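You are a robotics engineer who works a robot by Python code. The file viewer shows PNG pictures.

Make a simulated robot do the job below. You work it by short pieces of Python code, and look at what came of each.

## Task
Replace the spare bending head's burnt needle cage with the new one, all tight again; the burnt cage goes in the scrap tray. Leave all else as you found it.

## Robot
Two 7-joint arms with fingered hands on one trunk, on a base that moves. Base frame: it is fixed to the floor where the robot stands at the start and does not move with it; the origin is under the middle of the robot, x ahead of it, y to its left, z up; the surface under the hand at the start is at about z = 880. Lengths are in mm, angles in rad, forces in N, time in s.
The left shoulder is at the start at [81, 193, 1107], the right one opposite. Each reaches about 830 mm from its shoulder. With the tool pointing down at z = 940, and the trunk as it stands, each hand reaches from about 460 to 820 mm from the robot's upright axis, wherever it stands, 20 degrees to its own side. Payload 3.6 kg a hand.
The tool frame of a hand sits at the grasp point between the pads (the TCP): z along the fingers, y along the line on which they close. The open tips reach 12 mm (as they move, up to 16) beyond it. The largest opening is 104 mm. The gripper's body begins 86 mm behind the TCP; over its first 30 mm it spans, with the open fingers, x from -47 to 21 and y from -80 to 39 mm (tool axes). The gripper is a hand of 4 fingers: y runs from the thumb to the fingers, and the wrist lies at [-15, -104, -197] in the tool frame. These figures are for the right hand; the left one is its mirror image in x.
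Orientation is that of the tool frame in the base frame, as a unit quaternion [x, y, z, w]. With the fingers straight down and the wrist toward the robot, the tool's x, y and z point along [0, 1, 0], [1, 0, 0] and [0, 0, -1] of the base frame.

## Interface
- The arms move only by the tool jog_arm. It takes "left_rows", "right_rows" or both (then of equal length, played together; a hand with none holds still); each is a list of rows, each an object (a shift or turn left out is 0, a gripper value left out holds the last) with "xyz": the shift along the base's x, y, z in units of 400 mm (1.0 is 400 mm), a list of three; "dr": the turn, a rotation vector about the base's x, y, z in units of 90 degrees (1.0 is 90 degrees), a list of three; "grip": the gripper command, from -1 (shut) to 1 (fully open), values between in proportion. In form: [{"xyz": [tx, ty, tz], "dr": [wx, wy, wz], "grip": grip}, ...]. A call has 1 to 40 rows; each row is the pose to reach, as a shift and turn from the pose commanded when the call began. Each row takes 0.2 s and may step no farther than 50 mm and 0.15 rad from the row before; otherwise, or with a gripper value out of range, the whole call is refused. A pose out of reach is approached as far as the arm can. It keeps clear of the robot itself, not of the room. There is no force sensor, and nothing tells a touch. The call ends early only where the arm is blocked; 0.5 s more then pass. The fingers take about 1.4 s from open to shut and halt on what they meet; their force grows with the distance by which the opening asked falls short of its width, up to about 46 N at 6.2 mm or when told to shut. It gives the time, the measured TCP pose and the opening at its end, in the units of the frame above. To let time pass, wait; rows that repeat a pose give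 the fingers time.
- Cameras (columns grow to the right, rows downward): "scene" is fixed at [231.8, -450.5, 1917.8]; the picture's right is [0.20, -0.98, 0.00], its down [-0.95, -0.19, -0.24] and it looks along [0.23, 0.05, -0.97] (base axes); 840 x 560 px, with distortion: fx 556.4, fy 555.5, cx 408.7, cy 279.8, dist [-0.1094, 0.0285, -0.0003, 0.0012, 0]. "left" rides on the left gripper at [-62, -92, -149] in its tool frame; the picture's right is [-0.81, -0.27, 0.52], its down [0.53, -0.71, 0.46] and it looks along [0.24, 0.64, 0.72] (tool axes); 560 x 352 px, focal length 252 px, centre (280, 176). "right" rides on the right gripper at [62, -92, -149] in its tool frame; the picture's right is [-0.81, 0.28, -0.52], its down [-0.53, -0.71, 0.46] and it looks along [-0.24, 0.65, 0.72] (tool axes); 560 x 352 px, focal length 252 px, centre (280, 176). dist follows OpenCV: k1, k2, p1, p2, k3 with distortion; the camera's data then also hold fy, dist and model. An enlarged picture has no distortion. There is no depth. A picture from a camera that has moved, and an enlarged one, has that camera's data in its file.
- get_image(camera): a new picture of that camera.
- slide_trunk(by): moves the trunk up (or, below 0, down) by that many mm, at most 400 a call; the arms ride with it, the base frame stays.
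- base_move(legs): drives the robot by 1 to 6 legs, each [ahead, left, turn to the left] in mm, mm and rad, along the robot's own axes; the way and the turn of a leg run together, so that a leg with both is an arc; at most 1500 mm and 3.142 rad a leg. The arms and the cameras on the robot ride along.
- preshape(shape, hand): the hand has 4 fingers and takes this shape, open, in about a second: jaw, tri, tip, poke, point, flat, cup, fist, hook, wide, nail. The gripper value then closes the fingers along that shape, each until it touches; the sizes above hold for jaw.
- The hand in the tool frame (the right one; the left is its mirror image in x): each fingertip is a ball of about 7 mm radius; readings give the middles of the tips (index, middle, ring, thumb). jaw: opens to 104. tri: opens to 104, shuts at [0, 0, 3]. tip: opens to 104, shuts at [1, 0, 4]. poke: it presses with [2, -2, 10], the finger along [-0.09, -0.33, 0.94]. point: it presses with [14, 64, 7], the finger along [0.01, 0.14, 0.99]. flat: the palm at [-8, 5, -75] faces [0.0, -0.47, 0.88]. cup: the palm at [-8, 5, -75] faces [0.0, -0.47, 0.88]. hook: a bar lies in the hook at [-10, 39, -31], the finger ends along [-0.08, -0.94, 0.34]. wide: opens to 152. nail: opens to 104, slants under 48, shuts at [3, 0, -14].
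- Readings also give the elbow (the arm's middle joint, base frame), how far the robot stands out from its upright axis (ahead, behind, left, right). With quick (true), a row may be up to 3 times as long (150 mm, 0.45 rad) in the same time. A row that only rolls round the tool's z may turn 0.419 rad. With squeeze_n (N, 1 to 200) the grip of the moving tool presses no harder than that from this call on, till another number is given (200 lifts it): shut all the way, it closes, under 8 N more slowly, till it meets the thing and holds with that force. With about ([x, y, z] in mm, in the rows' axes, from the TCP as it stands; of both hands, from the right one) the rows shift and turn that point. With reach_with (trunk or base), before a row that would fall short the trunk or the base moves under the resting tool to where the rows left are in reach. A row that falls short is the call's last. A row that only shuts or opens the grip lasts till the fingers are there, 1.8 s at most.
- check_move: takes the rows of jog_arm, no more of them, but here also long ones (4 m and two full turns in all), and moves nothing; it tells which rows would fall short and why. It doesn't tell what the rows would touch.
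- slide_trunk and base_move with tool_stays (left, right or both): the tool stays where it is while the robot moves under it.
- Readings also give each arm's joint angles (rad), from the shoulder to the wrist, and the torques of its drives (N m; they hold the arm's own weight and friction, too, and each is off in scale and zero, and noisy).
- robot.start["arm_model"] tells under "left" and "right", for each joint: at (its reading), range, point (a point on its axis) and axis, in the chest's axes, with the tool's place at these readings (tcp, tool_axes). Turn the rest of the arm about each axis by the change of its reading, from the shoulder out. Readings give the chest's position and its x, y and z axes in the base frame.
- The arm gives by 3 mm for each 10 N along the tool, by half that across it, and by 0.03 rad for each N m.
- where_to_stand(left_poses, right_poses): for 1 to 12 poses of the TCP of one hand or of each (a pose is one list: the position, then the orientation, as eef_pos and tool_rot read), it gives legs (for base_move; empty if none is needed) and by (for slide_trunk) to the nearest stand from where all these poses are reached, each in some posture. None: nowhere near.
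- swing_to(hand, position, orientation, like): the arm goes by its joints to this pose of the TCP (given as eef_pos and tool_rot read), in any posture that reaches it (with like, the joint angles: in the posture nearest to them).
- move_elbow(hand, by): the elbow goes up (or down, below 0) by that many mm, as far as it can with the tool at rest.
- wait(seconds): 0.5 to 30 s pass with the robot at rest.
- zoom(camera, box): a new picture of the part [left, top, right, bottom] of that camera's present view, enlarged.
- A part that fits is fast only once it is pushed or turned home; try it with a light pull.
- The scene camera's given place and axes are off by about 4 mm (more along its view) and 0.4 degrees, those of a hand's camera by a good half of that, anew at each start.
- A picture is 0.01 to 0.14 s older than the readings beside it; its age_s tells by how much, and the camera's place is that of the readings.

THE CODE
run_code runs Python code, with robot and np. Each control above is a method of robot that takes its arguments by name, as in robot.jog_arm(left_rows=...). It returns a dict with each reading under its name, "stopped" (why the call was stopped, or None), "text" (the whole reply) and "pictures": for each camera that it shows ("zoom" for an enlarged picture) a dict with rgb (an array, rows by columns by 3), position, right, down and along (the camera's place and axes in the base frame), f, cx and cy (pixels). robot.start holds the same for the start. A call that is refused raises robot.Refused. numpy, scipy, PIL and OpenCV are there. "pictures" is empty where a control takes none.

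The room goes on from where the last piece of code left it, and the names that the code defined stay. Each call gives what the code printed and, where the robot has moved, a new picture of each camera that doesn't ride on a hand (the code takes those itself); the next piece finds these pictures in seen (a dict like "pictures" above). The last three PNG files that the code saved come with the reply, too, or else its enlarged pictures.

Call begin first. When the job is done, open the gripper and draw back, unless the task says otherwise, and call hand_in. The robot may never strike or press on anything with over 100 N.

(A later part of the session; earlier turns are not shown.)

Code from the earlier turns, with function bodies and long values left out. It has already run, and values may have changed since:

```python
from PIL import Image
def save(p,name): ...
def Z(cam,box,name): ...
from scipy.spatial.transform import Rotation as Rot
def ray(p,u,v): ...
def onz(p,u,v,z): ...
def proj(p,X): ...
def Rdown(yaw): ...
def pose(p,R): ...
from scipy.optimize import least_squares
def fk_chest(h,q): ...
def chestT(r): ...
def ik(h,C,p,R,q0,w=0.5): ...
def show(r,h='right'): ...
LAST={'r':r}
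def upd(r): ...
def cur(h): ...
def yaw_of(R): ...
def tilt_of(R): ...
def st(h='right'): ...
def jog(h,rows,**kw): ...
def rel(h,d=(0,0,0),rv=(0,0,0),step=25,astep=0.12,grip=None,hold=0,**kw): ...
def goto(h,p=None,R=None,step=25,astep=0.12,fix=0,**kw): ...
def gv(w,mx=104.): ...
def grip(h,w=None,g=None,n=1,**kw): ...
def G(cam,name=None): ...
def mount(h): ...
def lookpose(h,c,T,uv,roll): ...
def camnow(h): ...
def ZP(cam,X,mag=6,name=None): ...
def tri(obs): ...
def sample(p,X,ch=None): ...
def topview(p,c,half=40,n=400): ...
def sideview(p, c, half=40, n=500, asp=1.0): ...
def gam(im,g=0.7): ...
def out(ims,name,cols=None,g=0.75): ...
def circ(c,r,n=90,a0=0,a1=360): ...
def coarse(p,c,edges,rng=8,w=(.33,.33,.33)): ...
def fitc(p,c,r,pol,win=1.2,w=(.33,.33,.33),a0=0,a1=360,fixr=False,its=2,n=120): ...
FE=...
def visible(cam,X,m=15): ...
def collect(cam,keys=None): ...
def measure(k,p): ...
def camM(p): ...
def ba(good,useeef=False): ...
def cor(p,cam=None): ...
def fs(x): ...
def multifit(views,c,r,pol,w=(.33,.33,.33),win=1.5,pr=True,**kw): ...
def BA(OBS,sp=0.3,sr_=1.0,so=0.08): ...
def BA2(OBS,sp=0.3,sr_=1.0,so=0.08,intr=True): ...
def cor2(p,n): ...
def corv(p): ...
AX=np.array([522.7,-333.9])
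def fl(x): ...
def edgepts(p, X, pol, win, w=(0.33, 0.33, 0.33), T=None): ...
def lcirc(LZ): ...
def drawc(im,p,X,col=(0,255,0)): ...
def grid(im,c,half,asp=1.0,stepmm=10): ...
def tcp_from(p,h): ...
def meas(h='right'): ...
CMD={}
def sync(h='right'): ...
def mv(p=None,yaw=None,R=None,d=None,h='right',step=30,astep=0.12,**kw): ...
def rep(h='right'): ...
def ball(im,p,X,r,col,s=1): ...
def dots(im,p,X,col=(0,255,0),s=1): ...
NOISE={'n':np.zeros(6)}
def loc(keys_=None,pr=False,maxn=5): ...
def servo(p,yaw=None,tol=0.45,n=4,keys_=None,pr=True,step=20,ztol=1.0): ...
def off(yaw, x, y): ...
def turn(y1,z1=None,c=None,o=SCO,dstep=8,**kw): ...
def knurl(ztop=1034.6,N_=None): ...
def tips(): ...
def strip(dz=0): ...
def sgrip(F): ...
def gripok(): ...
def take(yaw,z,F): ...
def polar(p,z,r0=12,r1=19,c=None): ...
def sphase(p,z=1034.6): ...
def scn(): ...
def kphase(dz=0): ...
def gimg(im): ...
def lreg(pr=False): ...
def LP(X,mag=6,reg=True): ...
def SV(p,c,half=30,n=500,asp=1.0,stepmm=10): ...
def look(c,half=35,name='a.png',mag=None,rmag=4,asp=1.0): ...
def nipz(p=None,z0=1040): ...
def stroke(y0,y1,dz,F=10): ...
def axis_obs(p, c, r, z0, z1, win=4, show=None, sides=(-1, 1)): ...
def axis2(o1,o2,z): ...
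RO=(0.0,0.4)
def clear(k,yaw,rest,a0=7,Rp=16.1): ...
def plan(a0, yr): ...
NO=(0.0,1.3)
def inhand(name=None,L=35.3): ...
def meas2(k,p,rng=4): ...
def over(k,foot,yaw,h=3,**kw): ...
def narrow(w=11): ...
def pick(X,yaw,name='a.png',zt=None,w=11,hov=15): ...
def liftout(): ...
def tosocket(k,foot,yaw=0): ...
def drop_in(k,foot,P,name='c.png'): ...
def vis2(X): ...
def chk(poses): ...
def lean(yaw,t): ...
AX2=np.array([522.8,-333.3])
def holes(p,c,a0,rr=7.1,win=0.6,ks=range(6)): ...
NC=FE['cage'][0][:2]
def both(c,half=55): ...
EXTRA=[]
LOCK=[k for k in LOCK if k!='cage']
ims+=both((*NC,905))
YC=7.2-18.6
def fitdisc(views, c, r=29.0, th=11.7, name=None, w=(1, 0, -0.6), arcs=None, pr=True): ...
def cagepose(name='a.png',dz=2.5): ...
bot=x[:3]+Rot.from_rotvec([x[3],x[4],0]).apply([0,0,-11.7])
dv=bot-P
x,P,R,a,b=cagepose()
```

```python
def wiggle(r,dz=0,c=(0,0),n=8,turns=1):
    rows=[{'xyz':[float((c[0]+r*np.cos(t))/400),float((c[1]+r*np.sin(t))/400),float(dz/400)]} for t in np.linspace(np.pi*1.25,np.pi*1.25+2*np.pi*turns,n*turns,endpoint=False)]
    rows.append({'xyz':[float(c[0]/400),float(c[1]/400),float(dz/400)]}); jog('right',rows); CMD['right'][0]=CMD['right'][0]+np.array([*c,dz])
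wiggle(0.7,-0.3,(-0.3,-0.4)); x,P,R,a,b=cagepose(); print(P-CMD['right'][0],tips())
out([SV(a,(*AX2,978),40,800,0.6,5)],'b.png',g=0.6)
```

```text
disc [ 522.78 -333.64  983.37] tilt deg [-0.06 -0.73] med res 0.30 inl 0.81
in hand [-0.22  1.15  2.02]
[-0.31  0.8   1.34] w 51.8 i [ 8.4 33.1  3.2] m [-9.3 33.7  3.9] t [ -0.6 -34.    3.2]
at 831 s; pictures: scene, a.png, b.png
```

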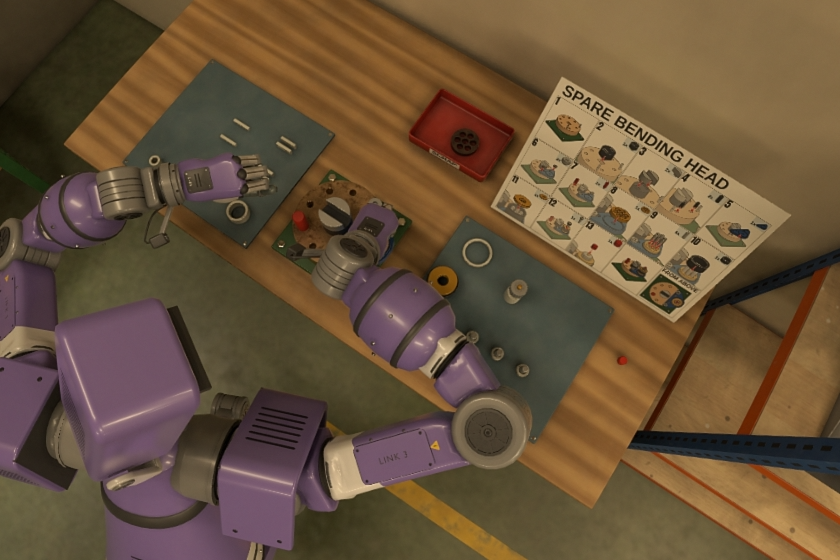

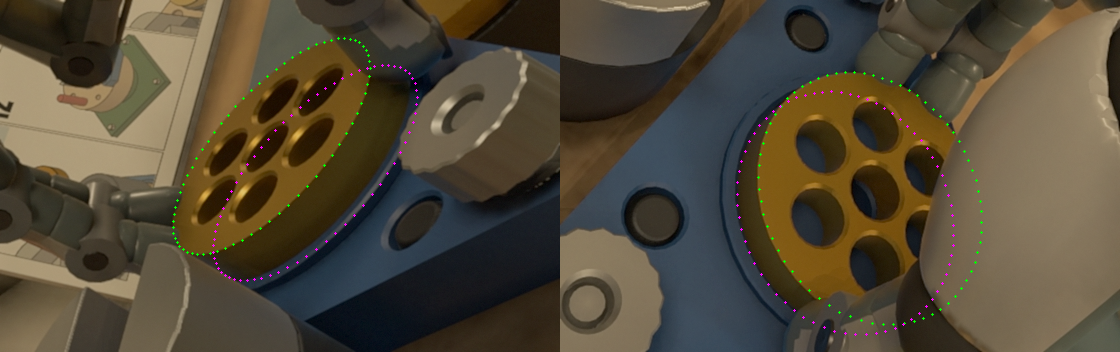

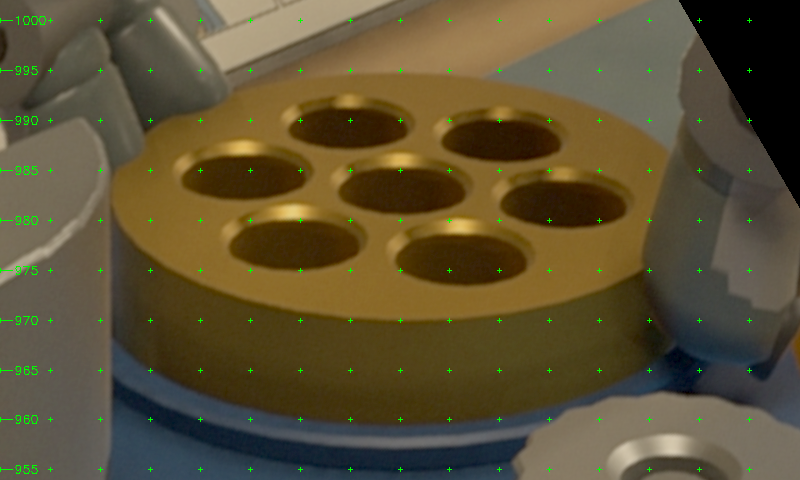

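```python
mv(d=(0,0,0.8)); grip('right',64,n=2); mv(d=(0,0,30),step=6); mv((570,-385,1050),0); P,R=loc(pr=True)
CV=[cor2(ZP('right',(*AX,980),3.5),NOISE['n'])]
mv((470,-520,1060),0); CV.append(scn()); a=LP((*AX,980),6)
out([SV(a,(*AX,978),40,800,0.6,5)],'b.png',g=0.6)
out([topview(p,(*AX2,983),38,500) for p in CV],'a.png',2,g=0.6)
for p in CV: print(fitc(p,(*AX2,983),29,-1,0.8,w=(1,0,-0.6))); holes(p,(*AX2,983),7.2)
```

```text
loc [ 568.   -385.03 1050.09] -cmd [-2.   -0.03  0.09] yaw 0.02 [-0.4   0.21] ['nutN', 'dowN', 'nutF', 'dowF', 'ring'] res 0.17 | raw cam [-0.15  0.07 -0.21] eef [-0.3  -0.97  0.11]
(array([ 522.48, -333.29,  983.  ]), np.float64(29.106783227980966), 1.0)
holes: centre (522.25-333.74j) R 16.15 ang 7.2 r [6.62 6.66 6.69 6.69 6.67 6.63] q [0.72 0.69 0.69 0.69 0.66 0.62] res [0.09 0.08 0.08 0.09 0.09 0.08]
(array([ 522.6 , -333.28,  983.  ]), np.float64(29.00474438473412), 1.0)
holes: centre (522.4-333.78j) R 16.22 ang 7.3 r [6.64 6.65 6.67 6.64 6.66 6.66] q [0.76 0.7  0.75 0.75 0.68 0.73] res [0.01 0.01 0.03 0.03 0.01 0.02]
at 836 s; pictures: scene, z.png, b.png, a.png
```

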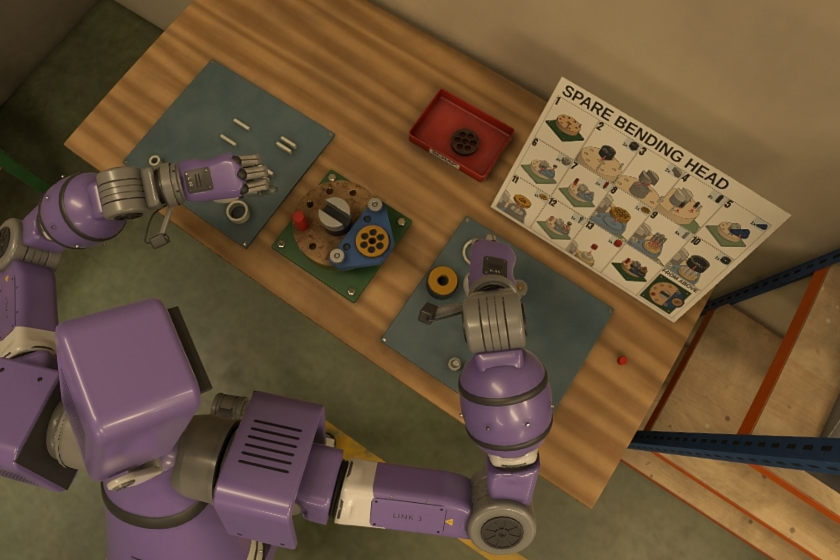

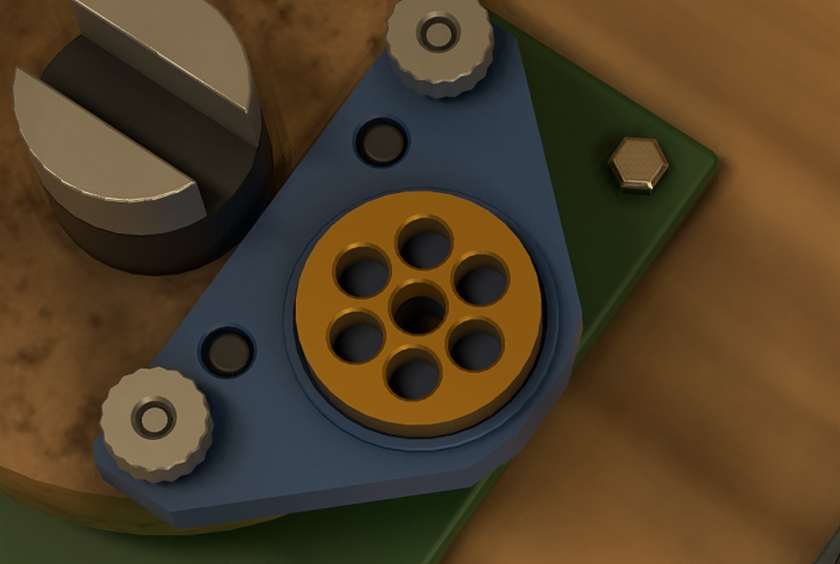

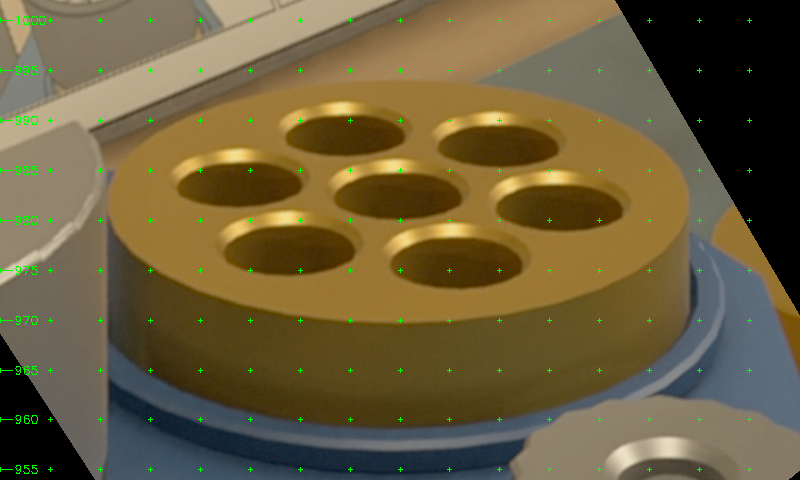

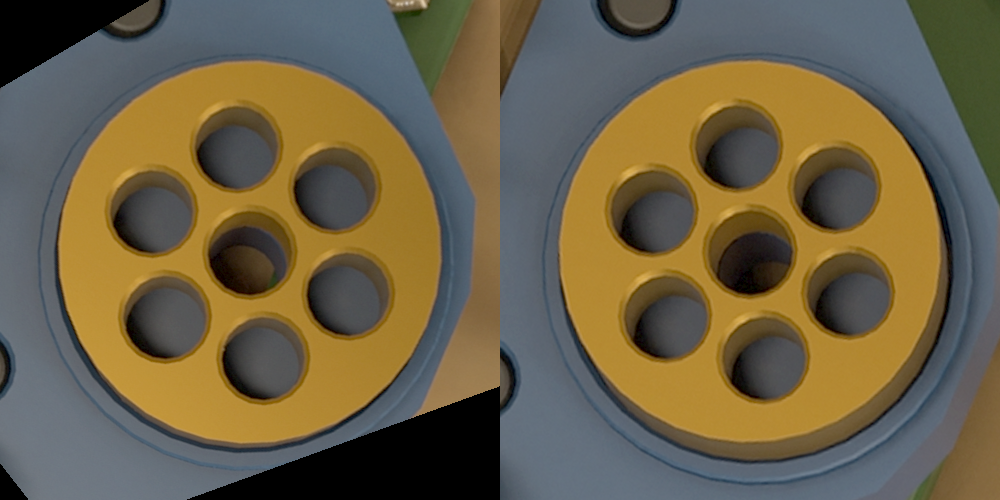

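```python
CH=np.array([522.55,-333.35]); HOLE=[CH+16.22*np.array([np.cos(np.radians(7.25+60*k)),np.sin(np.radians(7.25+60*k))]) for k in range(6)]
def fetch(k):
    global EXTRA
    c=FE[k][0]; EXTRA=[k]; mv(np.r_[c[:2],1000],0); grip('right',24,squeeze_n=4,n=2); grip('right',15,n=2)
    P,R=servo(np.r_[c[:2],945]-off(0,*NO),0,tol=1.0,n=2)
    b=cor2(ZP('right',np.r_[c[:2],920],6),NOISE['n']); t=coarse(b,np.r_[c[:2],923.9],[(5.6,-1)],rng=1.5); f=fitc(b,t,5.3,-1,0.6,fixr=True)
    X=f[0] if f is not None and f[2]>0.3 and np.linalg.norm(f[0][:2]-c[:2])<1.8 else np.r_[c[:2],923.9]; print('top',X[:2]-c[:2],None if f is None else f[2])
    P,R=servo(np.r_[X[:2],922.2]-off(0,*NO),0,tol=0.7,step=4,n=3,ztol=0.7)
    grip('right',g=-1,squeeze_n=4,n=2); upd(robot.wait(seconds=3)); print(tips()); ims=[np.array(b['rgb']),np.array(ZP('right',X-[0,0,3],5)['rgb'])]; out(ims,'c.png'); EXTRA=[]
    f=np.array(LAST['r']['right_fingertips'])
    if not(7<(f[0,1]+f[1,1])/2<11.5 and -12.5<f[3,1]<-8.3): raise RuntimeError('grip')
    mv(d=(0,0,15),step=2.5); mv(d=(0,0,60),step=12); mv((430,-480,1062),step=30); print(tips())
def above(k,yaw):
    mv(np.r_[HOLE[k],1062]-off(yaw,0,1.5),yaw,step=25,astep=0.1); mv(d=(0,0,-10),step=5); return inhand('a.png')
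def lower(k,yaw,foot):
    def T(z): return np.r_[HOLE[k],z]-Rdown(yaw).apply(foot)
    servo(T(1012),yaw,tol=0.8,n=2,step=4); P,R=servo(T(985.3),yaw,tol=0.5,n=5,step=4); print(tips())
    c=np.r_[HOLE[k],995]; a=LP(c); b=cor2(ZP('right',c,6),NOISE['n'])
    out([SV(a,c,22,400,1,5),SV(b,c,22,400,1,5),np.array(b['rgb'])],'b.png'); return P
fetch('n4'); foot,tl,bref=above(3,10)
if abs(foot[2]-34)<2.5 and np.linalg.norm(foot[:2]-[0,1.5])<3.5: P=lower(3,10,foot)
```

```text
servo [ 344.97 -520.06  945.  ] err [-0.02  0.01  0.7 ] its 1 yaw -0.1 [-0.4   0.26] ['n4', 'n6', 'ring'] res 0.10
top [-0.15 -0.6 ] 0.5
servo [ 344.82 -520.66  922.2 ] err [-0.86  1.33  1.96] its 3 yaw -0.1 [-0.46  0.13] ['n4', 'ring'] res 0.02
w 0.3 i [9.1 7.2 3.4] m [-7.7 10.5  4.3] t [ -0.4 -10.4   3.7]
w 0.2 i [9.4 6.3 3.6] m [-8.9  9.3  4. ] t [ -0.4 -10.4   3.7]
foot [-0.02  1.61 34.36] axis [0.02 0.   1.  ] sc 0.61 0.25 w 0.1 i [9.4 6.3 3.6] m [-8.9  9.3  4. ] t [ -0.4 -10.4   3.7]
servo [ 504.87 -335.66 1046.36] err [-0.05  0.39 -0.05] its 1 yaw 9.9 [-0.13 -0.23] ['nutN', 'dowN', 'dowF', 'nutF'] res 0.10
servo [ 504.87 -335.66 1019.66] err [ 0.08  0.36 -0.15] its 1 yaw 9.9 [-0.17 -0.17] ['nutN', 'dowN', 'dowF'] res 0.10
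w 0.1 i [9.4 6.3 3.6] m [-8.9  9.3  4. ] t [ -0.4 -10.4   3.7]
at 860 s; pictures: scene, c.png, a.png, b.png
```

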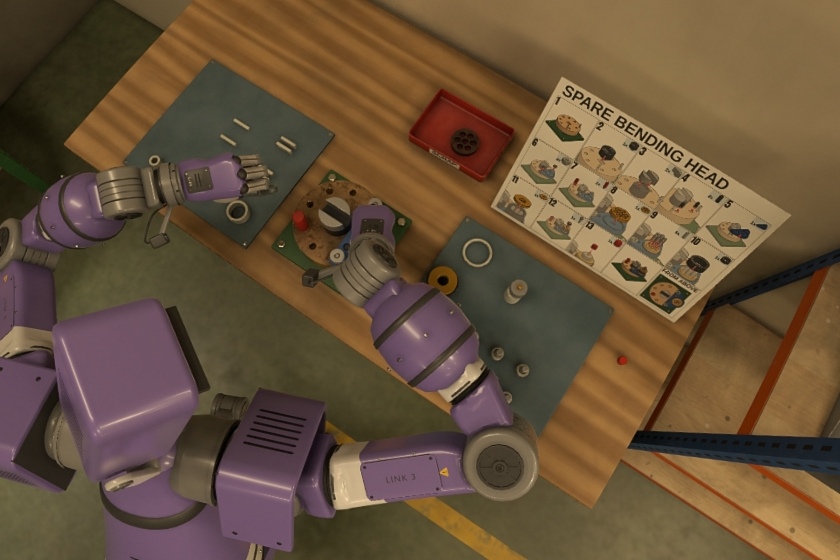

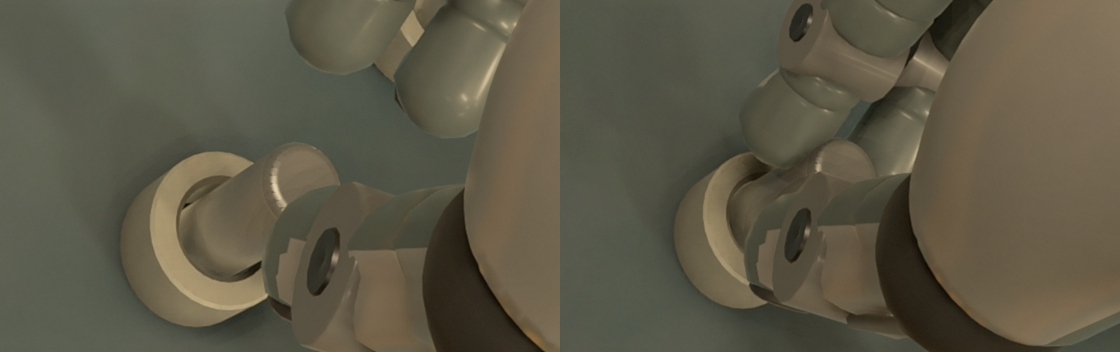

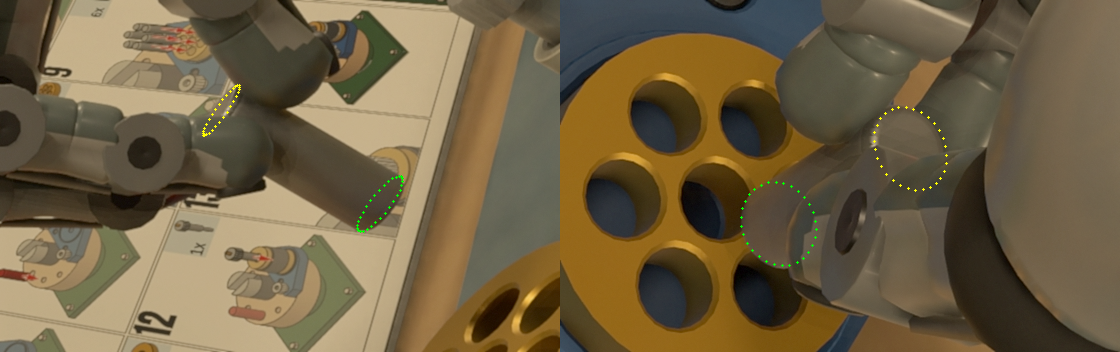

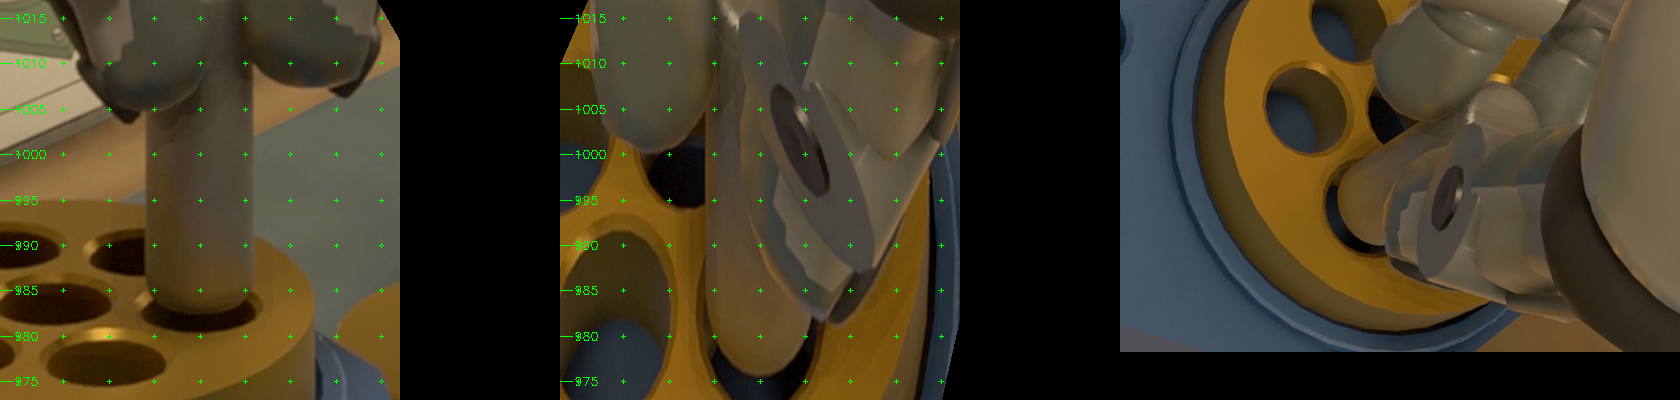

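```python
def seat(k,yaw,foot,P,w=11):
    c=np.r_[HOLE[k],1003]
    mv(d=(0,0,-6),step=1.5); P1,R=loc(); e1=P1-CMD['right'][0]
    mv(d=(0,0,(971.6+foot[2])-P1[2]),step=2); P2,R=loc(); e2=P2-CMD['right'][0]; print('lag',e1,e2,'foot z',P2[2]-foot[2],tips())
    b=cor2(ZP('right',c,5),NOISE['n']); im=np.array(b['rgb']).copy(); dots(im,b,circ((*HOLE[k],1007.3),5.3,30))
    if np.abs(e2).max()>2.8: out([im],'c.png'); raise RuntimeError('off')
    grip('right',w,n=2); print(tips()); mv(d=(0,0,16),step=2); mv(d=(0,0,24),step=6)
    a=LP((*AX2,995)); out([im,SV(a,(*AX2,993),32,500,0.7,5)],'c.png')
seat(3,10,foot,P)
```

```text
lag [0.34 0.19 0.14] [-0.03 -0.55 -0.  ] foot z 971.4611032091492 w 0.1 i [9.4 6.3 3.6] m [-8.9  9.3  4. ] t [ -0.4 -10.4   3.7]
w 11.2 i [ 8.8 13.4  3.5] m [-9.5 13.2  4.4] t [ -0.4 -14.    2.2]
at 867 s; pictures: scene, c.png
```

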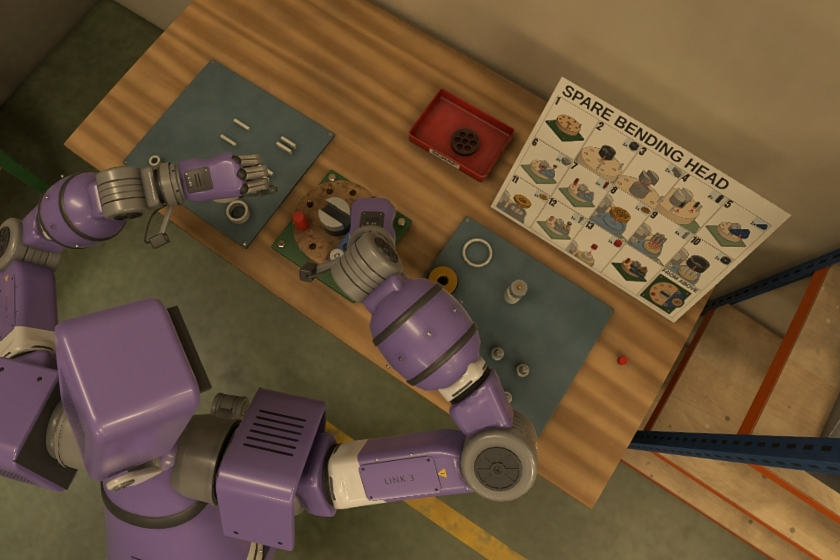

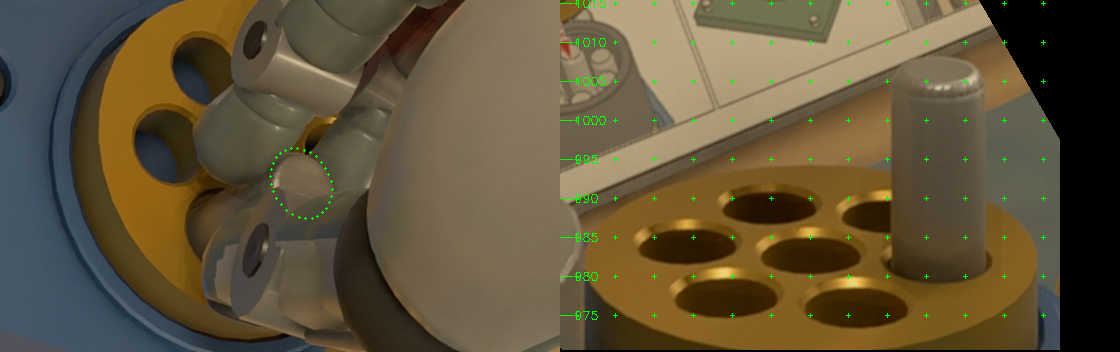

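```python
def fetch(k):
    c=FE[k][0]; mv(d=(0,0,1062-CMD['right'][0][2])); mv((430,-480,1062),0); mv(np.r_[c[:2],1000],0); grip('right',24,squeeze_n=4,n=2); grip('right',15,n=2)
    P,R=servo(np.r_[c[:2],945]-off(0,*NO),0,tol=1.0,n=2)
    b=cor2(ZP('right',np.r_[c[:2],920],6),NOISE['n']); t=coarse(b,np.r_[c[:2],923.9],[(5.6,-1)],rng=1.5); f=fitc(b,t,5.3,-1,0.6,fixr=True)
    X=f[0] if f is not None and f[2]>0.3 and np.linalg.norm(f[0][:2]-c[:2])<1.8 else np.r_[c[:2],923.9]; print('top',X[:2]-c[:2],None if f is None else f[2])
    P,R=servo(np.r_[X[:2],922.2]-off(0,*NO),0,tol=0.7,step=4,n=4,ztol=0.7)
    grip('right',g=-1,squeeze_n=4,n=2); upd(robot.wait(seconds=3)); print(tips()); ims=[np.array(b['rgb']),np.array(ZP('right',X-[0,0,3],5)['rgb'])]; out(ims,'c.png')
    f=np.array(LAST['r']['right_fingertips'])
    if not(7<(f[0,1]+f[1,1])/2<11.5 and -12.5<f[3,1]<-8.3): raise RuntimeError('grip')
    mv(d=(0,0,15),step=2.5); mv(d=(0,0,60),step=12); mv((430,-480,1062),step=30); print(tips())
def bring(s,k,yaw):
    global foot,P
    fetch(s); foot,tl,bref=above(k,yaw)
    if abs(foot[2]-34)<2.5 and np.linalg.norm(foot[:2]-[0,1.5])<3.5: P=lower(k,yaw,foot)
    else: print('CHECK')
bring('n1',4,16)
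```

```text
servo [ 400.3  -543.43  945.  ] err [-0.45 -0.57 -0.75] its 1 yaw 0.2 [0.08 0.14] ['n4', 'ring'] res 0.03
top [-0.88 -0.02] 0.48333333333333334
servo [ 399.42 -543.45  922.2 ] err [-1.13 -0.37  0.36] its 4 yaw 0.1 [0.06 0.25] ['n4', 'n3', 'ring'] res 0.08
w 2.3 i [8.2 8.5 4.2] m [-9.2  8.8  4.5] t [ 0.2 -9.9  2.4]
w 1.9 i [8.2 8.5 4.2] m [-8.   8.8  4.1] t [ 0.2 -9.9  2.4]
foot [ 0.87  2.31 34.12] axis [0.01 0.01 1.  ] sc 0.67 0.24 w 1.9 i [8.2 8.5 4.2] m [-8.   8.8  4.1] t [  1.1 -10.3   2.4]
servo [ 514.29 -349.78 1046.12] err [-0.17  0.01  0.04] its 1 yaw 16.2 [-0.14 -0.14] ['nutN', 'dowN', 'dowF', 'nutF'] res 0.07
servo [ 514.29 -349.78 1019.42] err [ 0.29 -0.22  0.14] its 3 yaw 16.3 [-0.21 -0.16] ['nutN', 'dowN', 'dowF', 'nutF'] res 0.06
w 1.8 i [8.2 8.5 4.2] m [-9.2  9.1  3.2] t [ 0.4 -9.8  2.8]
at 893 s; pictures: scene, c.png, a.png, b.png
```

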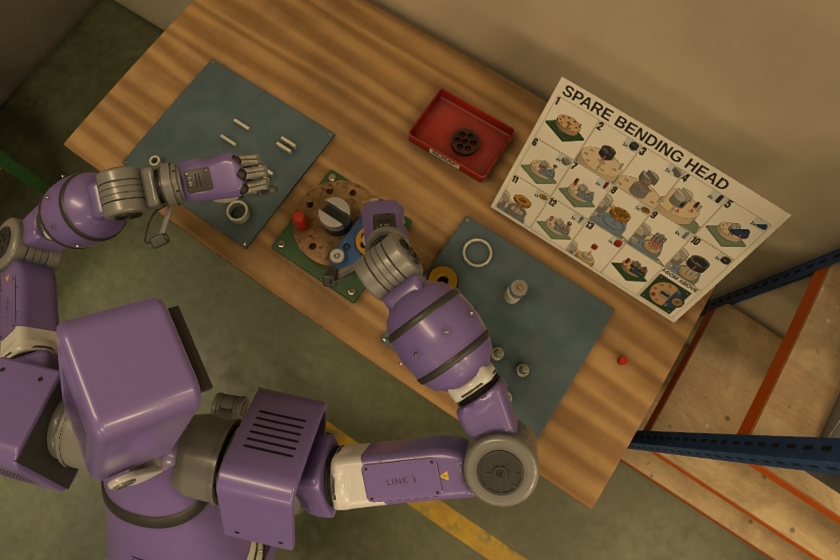

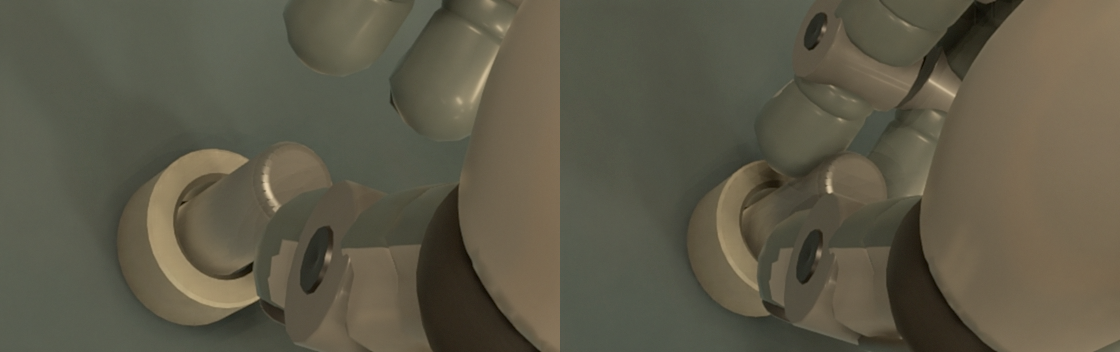

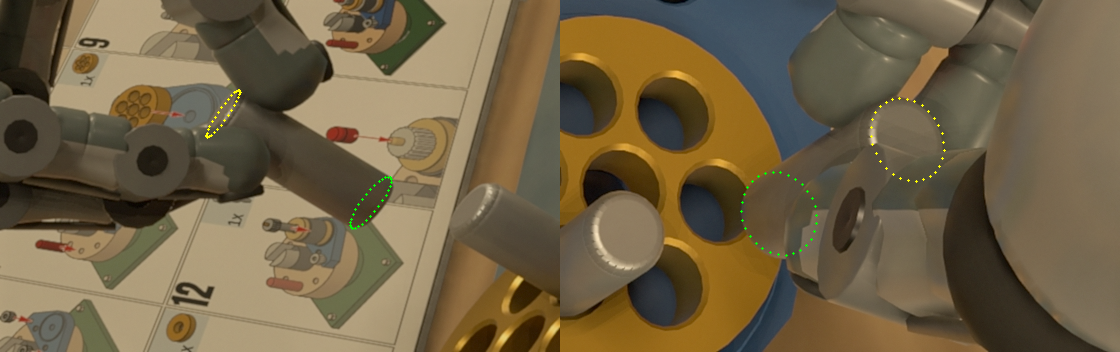

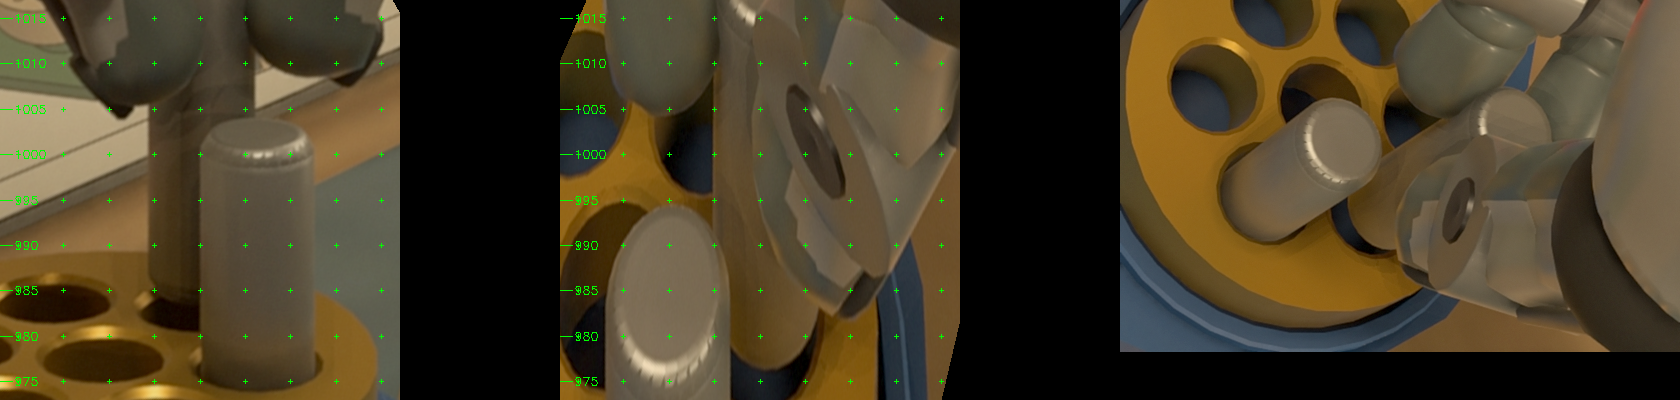

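```python
CMD['right'][0]+=np.array([0.1,-0.5,0]); mv(d=(-0.1,0.5,0))
seat(4,16,foot,P); Image.open('c.png').save('d.png')
bring('n5',5,74)
Image.open('d.png').save('d.png')
```

```text
lag [ 0.04  0.83 -1.36] [-0.31  1.02 -1.38] foot z 971.5780197340321 w 1.7 i [9.5 7.9 4.2] m [-9.2  9.1  3.2] t [ 0.4 -9.8  2.8]
w 8.8 i [ 9.2 11.8  4.7] m [-9.3 12.7  3.5] t [ -0.3 -12.4   2.7]
servo [ 323.53 -570.77  945.  ] err [-0.29  0.94  0.31] its 1 yaw 0.1 [-0.03 -0.21] ['n4', 'n1'] res 0.06
top [-0.99  0.54] 0.5
servo [ 322.54 -570.23  922.2 ] err [-0.32 -0.1   0.63] its 2 yaw 0.2 [-0.18 -0.07] ['n4', 'n1', 'ring'] res 0.08
w 4.9 i [9.4 9.  4.4] m [-8.   8.9  4.2] t [ -0.7 -11.3   3.4]
w 3.8 i [8.5 8.5 4.1] m [-9.3  9.3  3.9] t [  0.  -10.5   2.8]
foot [ 0.45  1.04 34.57] axis [-0.   -0.03  1.  ] sc 0.60 0.27 w 5.2 i [8.5 8.5 4.1] m [-8.2  9.6  3.9] t [  0.  -10.5   2.8]
servo [ 532.52 -347.38 1046.57] err [ 0.13 -0.26 -0.96] its 1 yaw 73.8 [-0.2 -0. ] ['nutN', 'dowN'] res 0.03
servo [ 532.52 -347.38 1019.87] err [-0.22 -0.93  0.16] its 5 yaw 73.8 [-0.27 -0.07] ['nutN', 'dowN'] res 0.07
w 3.8 i [8.5 8.5 4.1] m [-9.2  8.6  4. ] t [ -0.5 -11.1   2.9]
at 927 s; pictures: scene, a.png, b.png, d.png
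```

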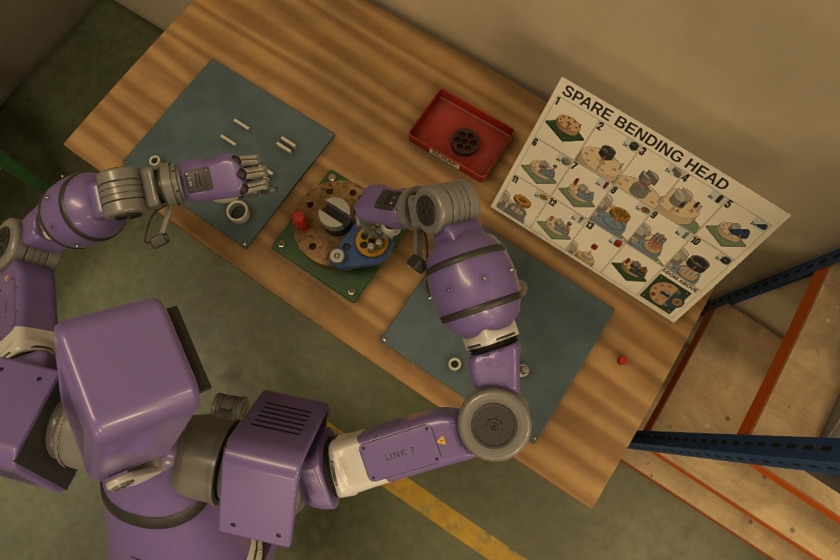

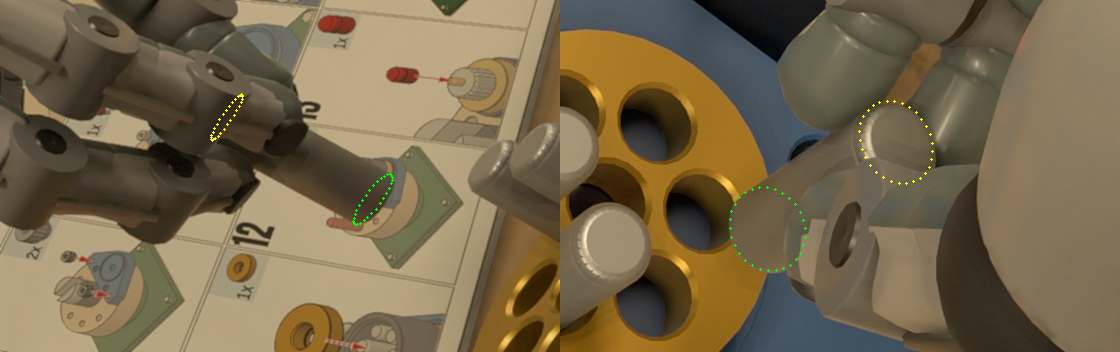

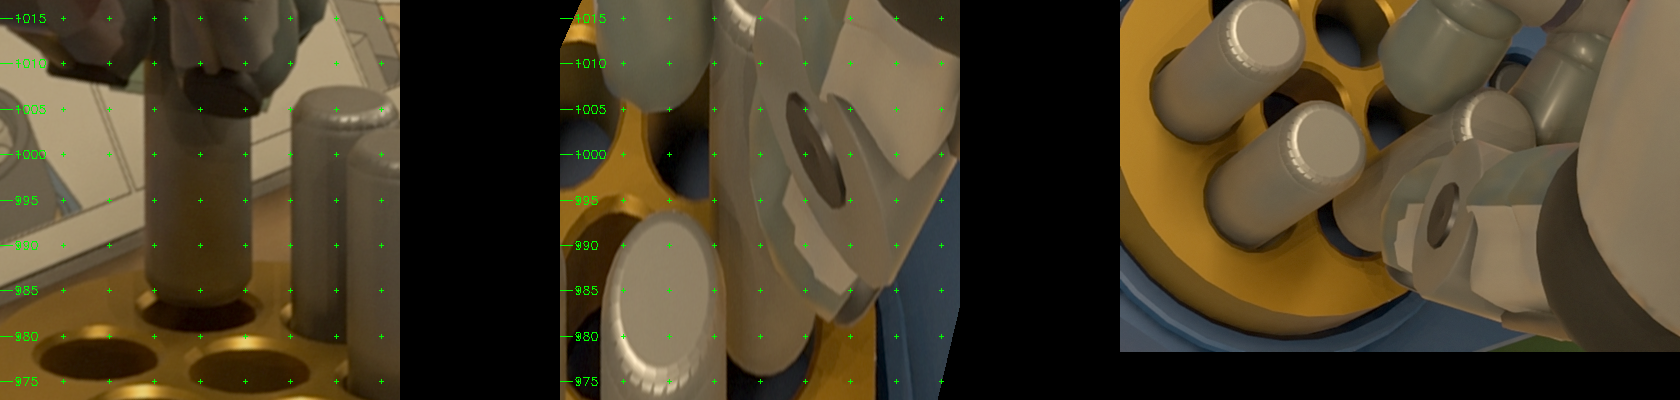

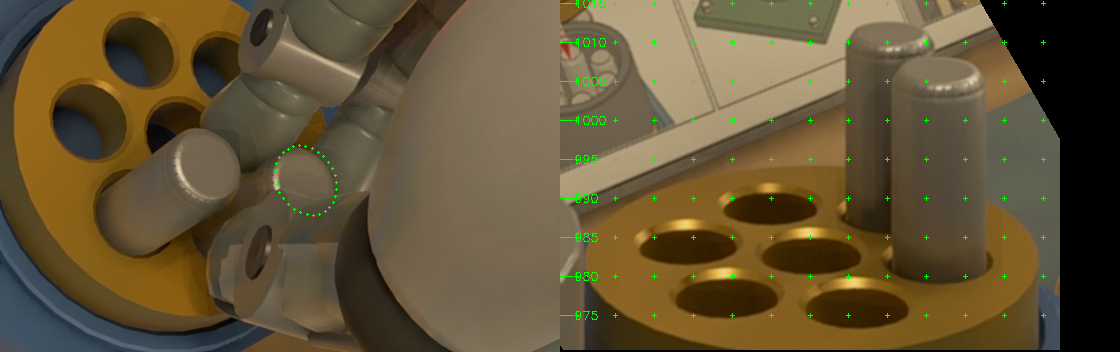

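```python
seat(5,74,foot,P); Image.open('c.png').save('d.png')
bring('n2',2,-2)
Image.open('d.png').save('d.png')
```

```text
lag [-0.87 -0.17  0.1 ] [-0.96 -1.52  0.75] foot z 972.2461094904719 w 6.0 i [8.5 8.5 4.1] m [-9.   8.8  3.5] t [  0.5 -10.    3.3]
w 10.6 i [ 8.2 13.1  4. ] m [-9.1 12.1  3.6] t [ -0.3 -14.1   2.6]
servo [ 378.86 -594.16  945.  ] err [-0.86 -0.2  -0.68] its 1 yaw 0.3 [-0.14  0.22] ['n5', 'n4', 'n1', 'ring'] res 0.02
top [-0.82  0.24] 0.525
servo [ 378.04 -593.92  922.2 ] err [-0.29  0.58  0.62] its 3 yaw 0.3 [-0.1   0.09] ['n5', 'n4', 'n1', 'ring'] res 0.03
w 4.5 i [9.9 8.  3.9] m [-8.2 10.1  4.5] t [ -0.2 -10.8   3.1]
w 5.5 i [9.3 6.7 2.8] m [-8.5  9.9  3.5] t [ -0.2 -10.8   3.1]
foot [-1.04  2.17 34.15] axis [0.01 0.02 1.  ] sc 0.63 0.28 w 5.5 i [9.3 6.7 2.8] m [-8.5  9.9  3.5] t [ -0.2 -10.8   3.1]
servo [ 510.6  -319.33 1046.15] err [-0.12 -0.13  0.13] its 1 yaw -1.8 [-0.06 -0.24] ['nutN', 'dowN', 'dowF', 'nutF'] res 0.14
servo [ 510.6  -319.33 1019.45] err [-0.13 -0.43  0.17] its 1 yaw -1.7 [-0.08 -0.23] ['nutN', 'dowN', 'dowF'] res 0.13
w 5.5 i [9.3 6.7 2.8] m [-8.5  9.9  3.5] t [-1.  -9.1  3.5]
at 961 s; pictures: scene, a.png, b.png, d.png
```

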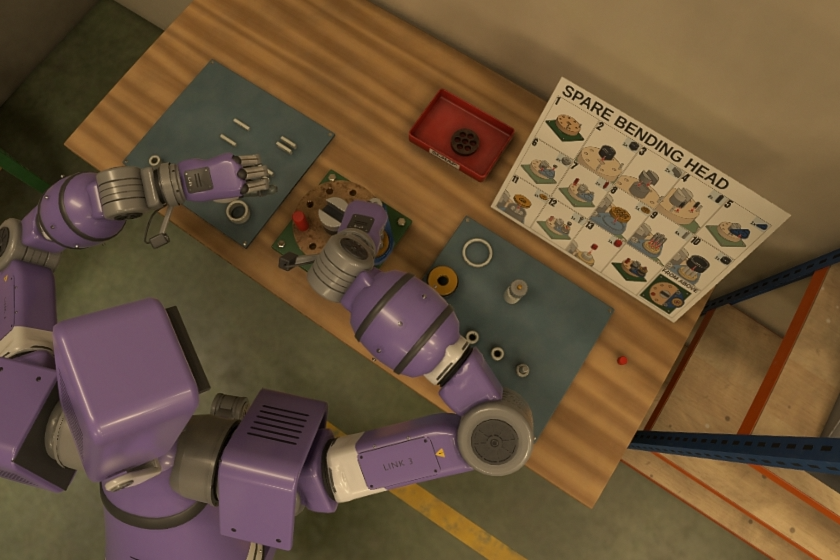

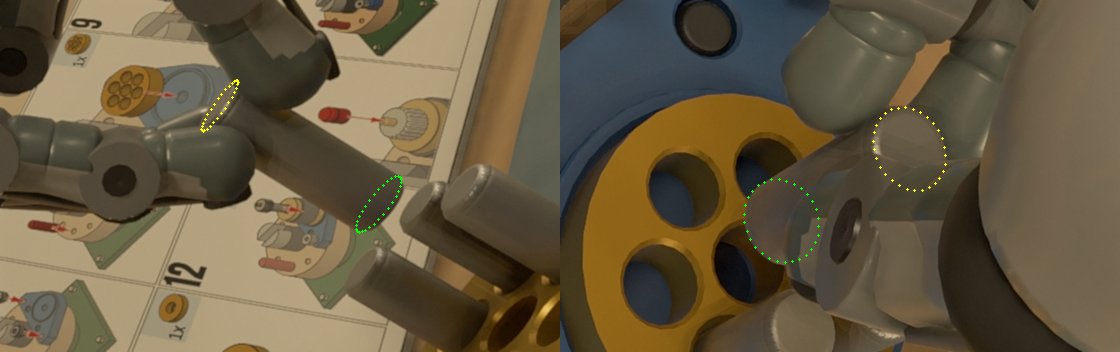

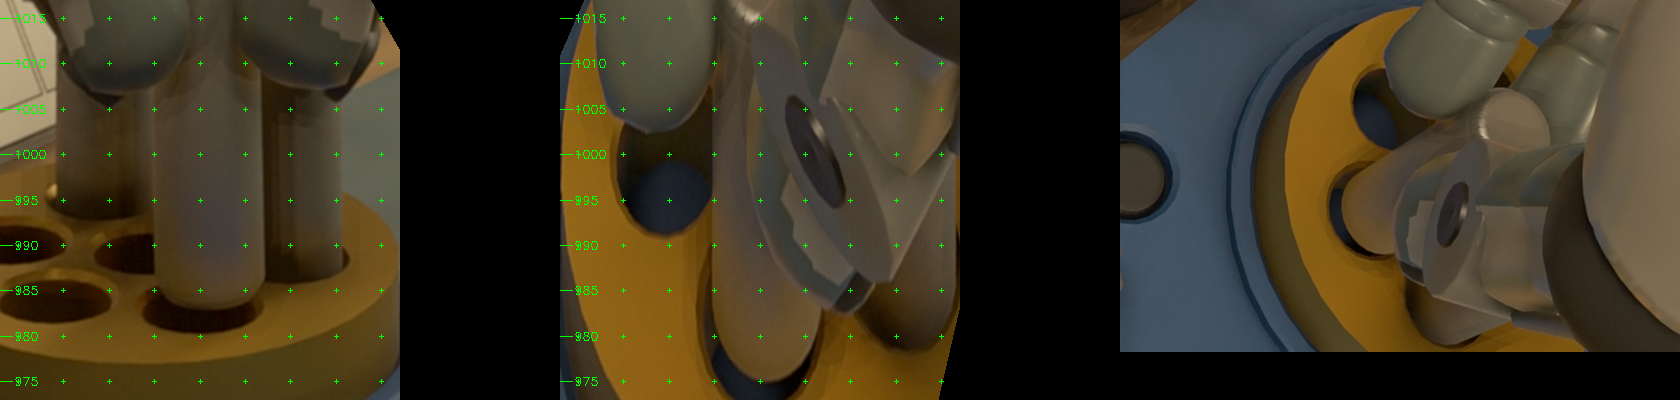

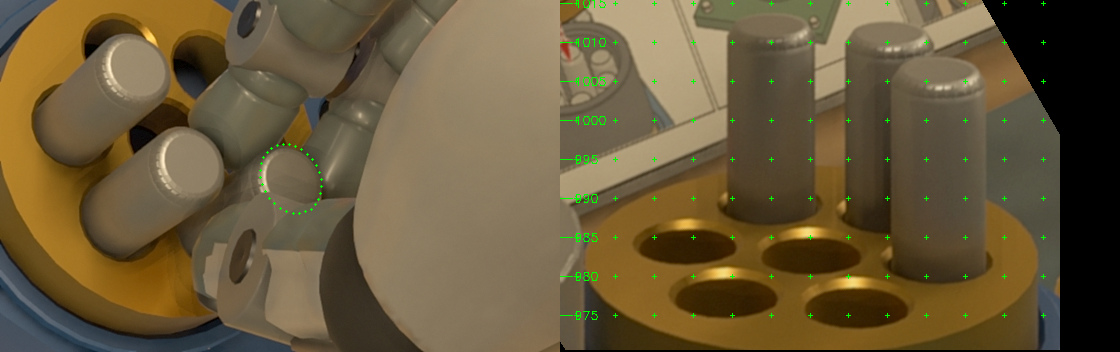

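```python
mv(d=(1.0,-0.2,0))
seat(2,-2,foot,P); Image.open('c.png').save('d.png')
bring('n6',1,70)
Image.open('d.png').save('d.png')
```

```text
lag [0.72 0.07 1.21] [-0.35 -0.01  1.02] foot z 971.4088514245041 w 5.2 i [7.2 8.  2.5] m [-8.5  9.9  3.5] t [ -0.1 -10.4   3.6]
w 10.3 i [ 7.6 12.3  3.8] m [-8.8 13.1  3.8] t [  0.3 -12.8   2.6]
servo [ 302.07 -621.5   945.  ] err [-0.01  0.43 -0.71] its 1 yaw 0.1 [-0.08  0.19] ['n5', 'n4', 'n2', 'n1'] res 0.06
top [-0.96 -0.41] 0.48333333333333334
servo [ 301.11 -621.91  922.2 ] err [-0.51  0.11  0.46] its 3 yaw 0.1 [-0.14  0.04] ['n5', 'n4', 'n2', 'n1'] res 0.06
w 2.0 i [9.3 6.8 3.6] m [-9.2  8.7  4.3] t [ 0.1 -9.6  2.9]
w 4.6 i [8.5 7.1 4.3] m [-9.2  8.7  4.3] t [-1.  -9.9  2.8]
foot [-0.63  1.99 34.21] axis [-0.01  0.01  1.  ] sc 0.55 0.30 w 1.8 i [9.2 6.1 4. ] m [-9.2  8.7  4.3] t [  0.  -10.2   2.5]
servo [ 527.55 -320.05 1046.21] err [ 0.33  0.92 -0.25] its 2 yaw 69.9 [ 0.01 -0.05] ['nutN', 'dowN'] res 0.04
servo [ 527.55 -320.05 1019.51] err [ 1.44 -0.59  0.09] its 5 yaw 69.9 [-0.15 -0.04] ['nutN', 'dowN'] res 0.02
w 1.8 i [9.2 6.1 4. ] m [-9.2  8.7  4.3] t [  0.  -10.2   2.5]
at 999 s; pictures: scene, a.png, b.png, d.png
```

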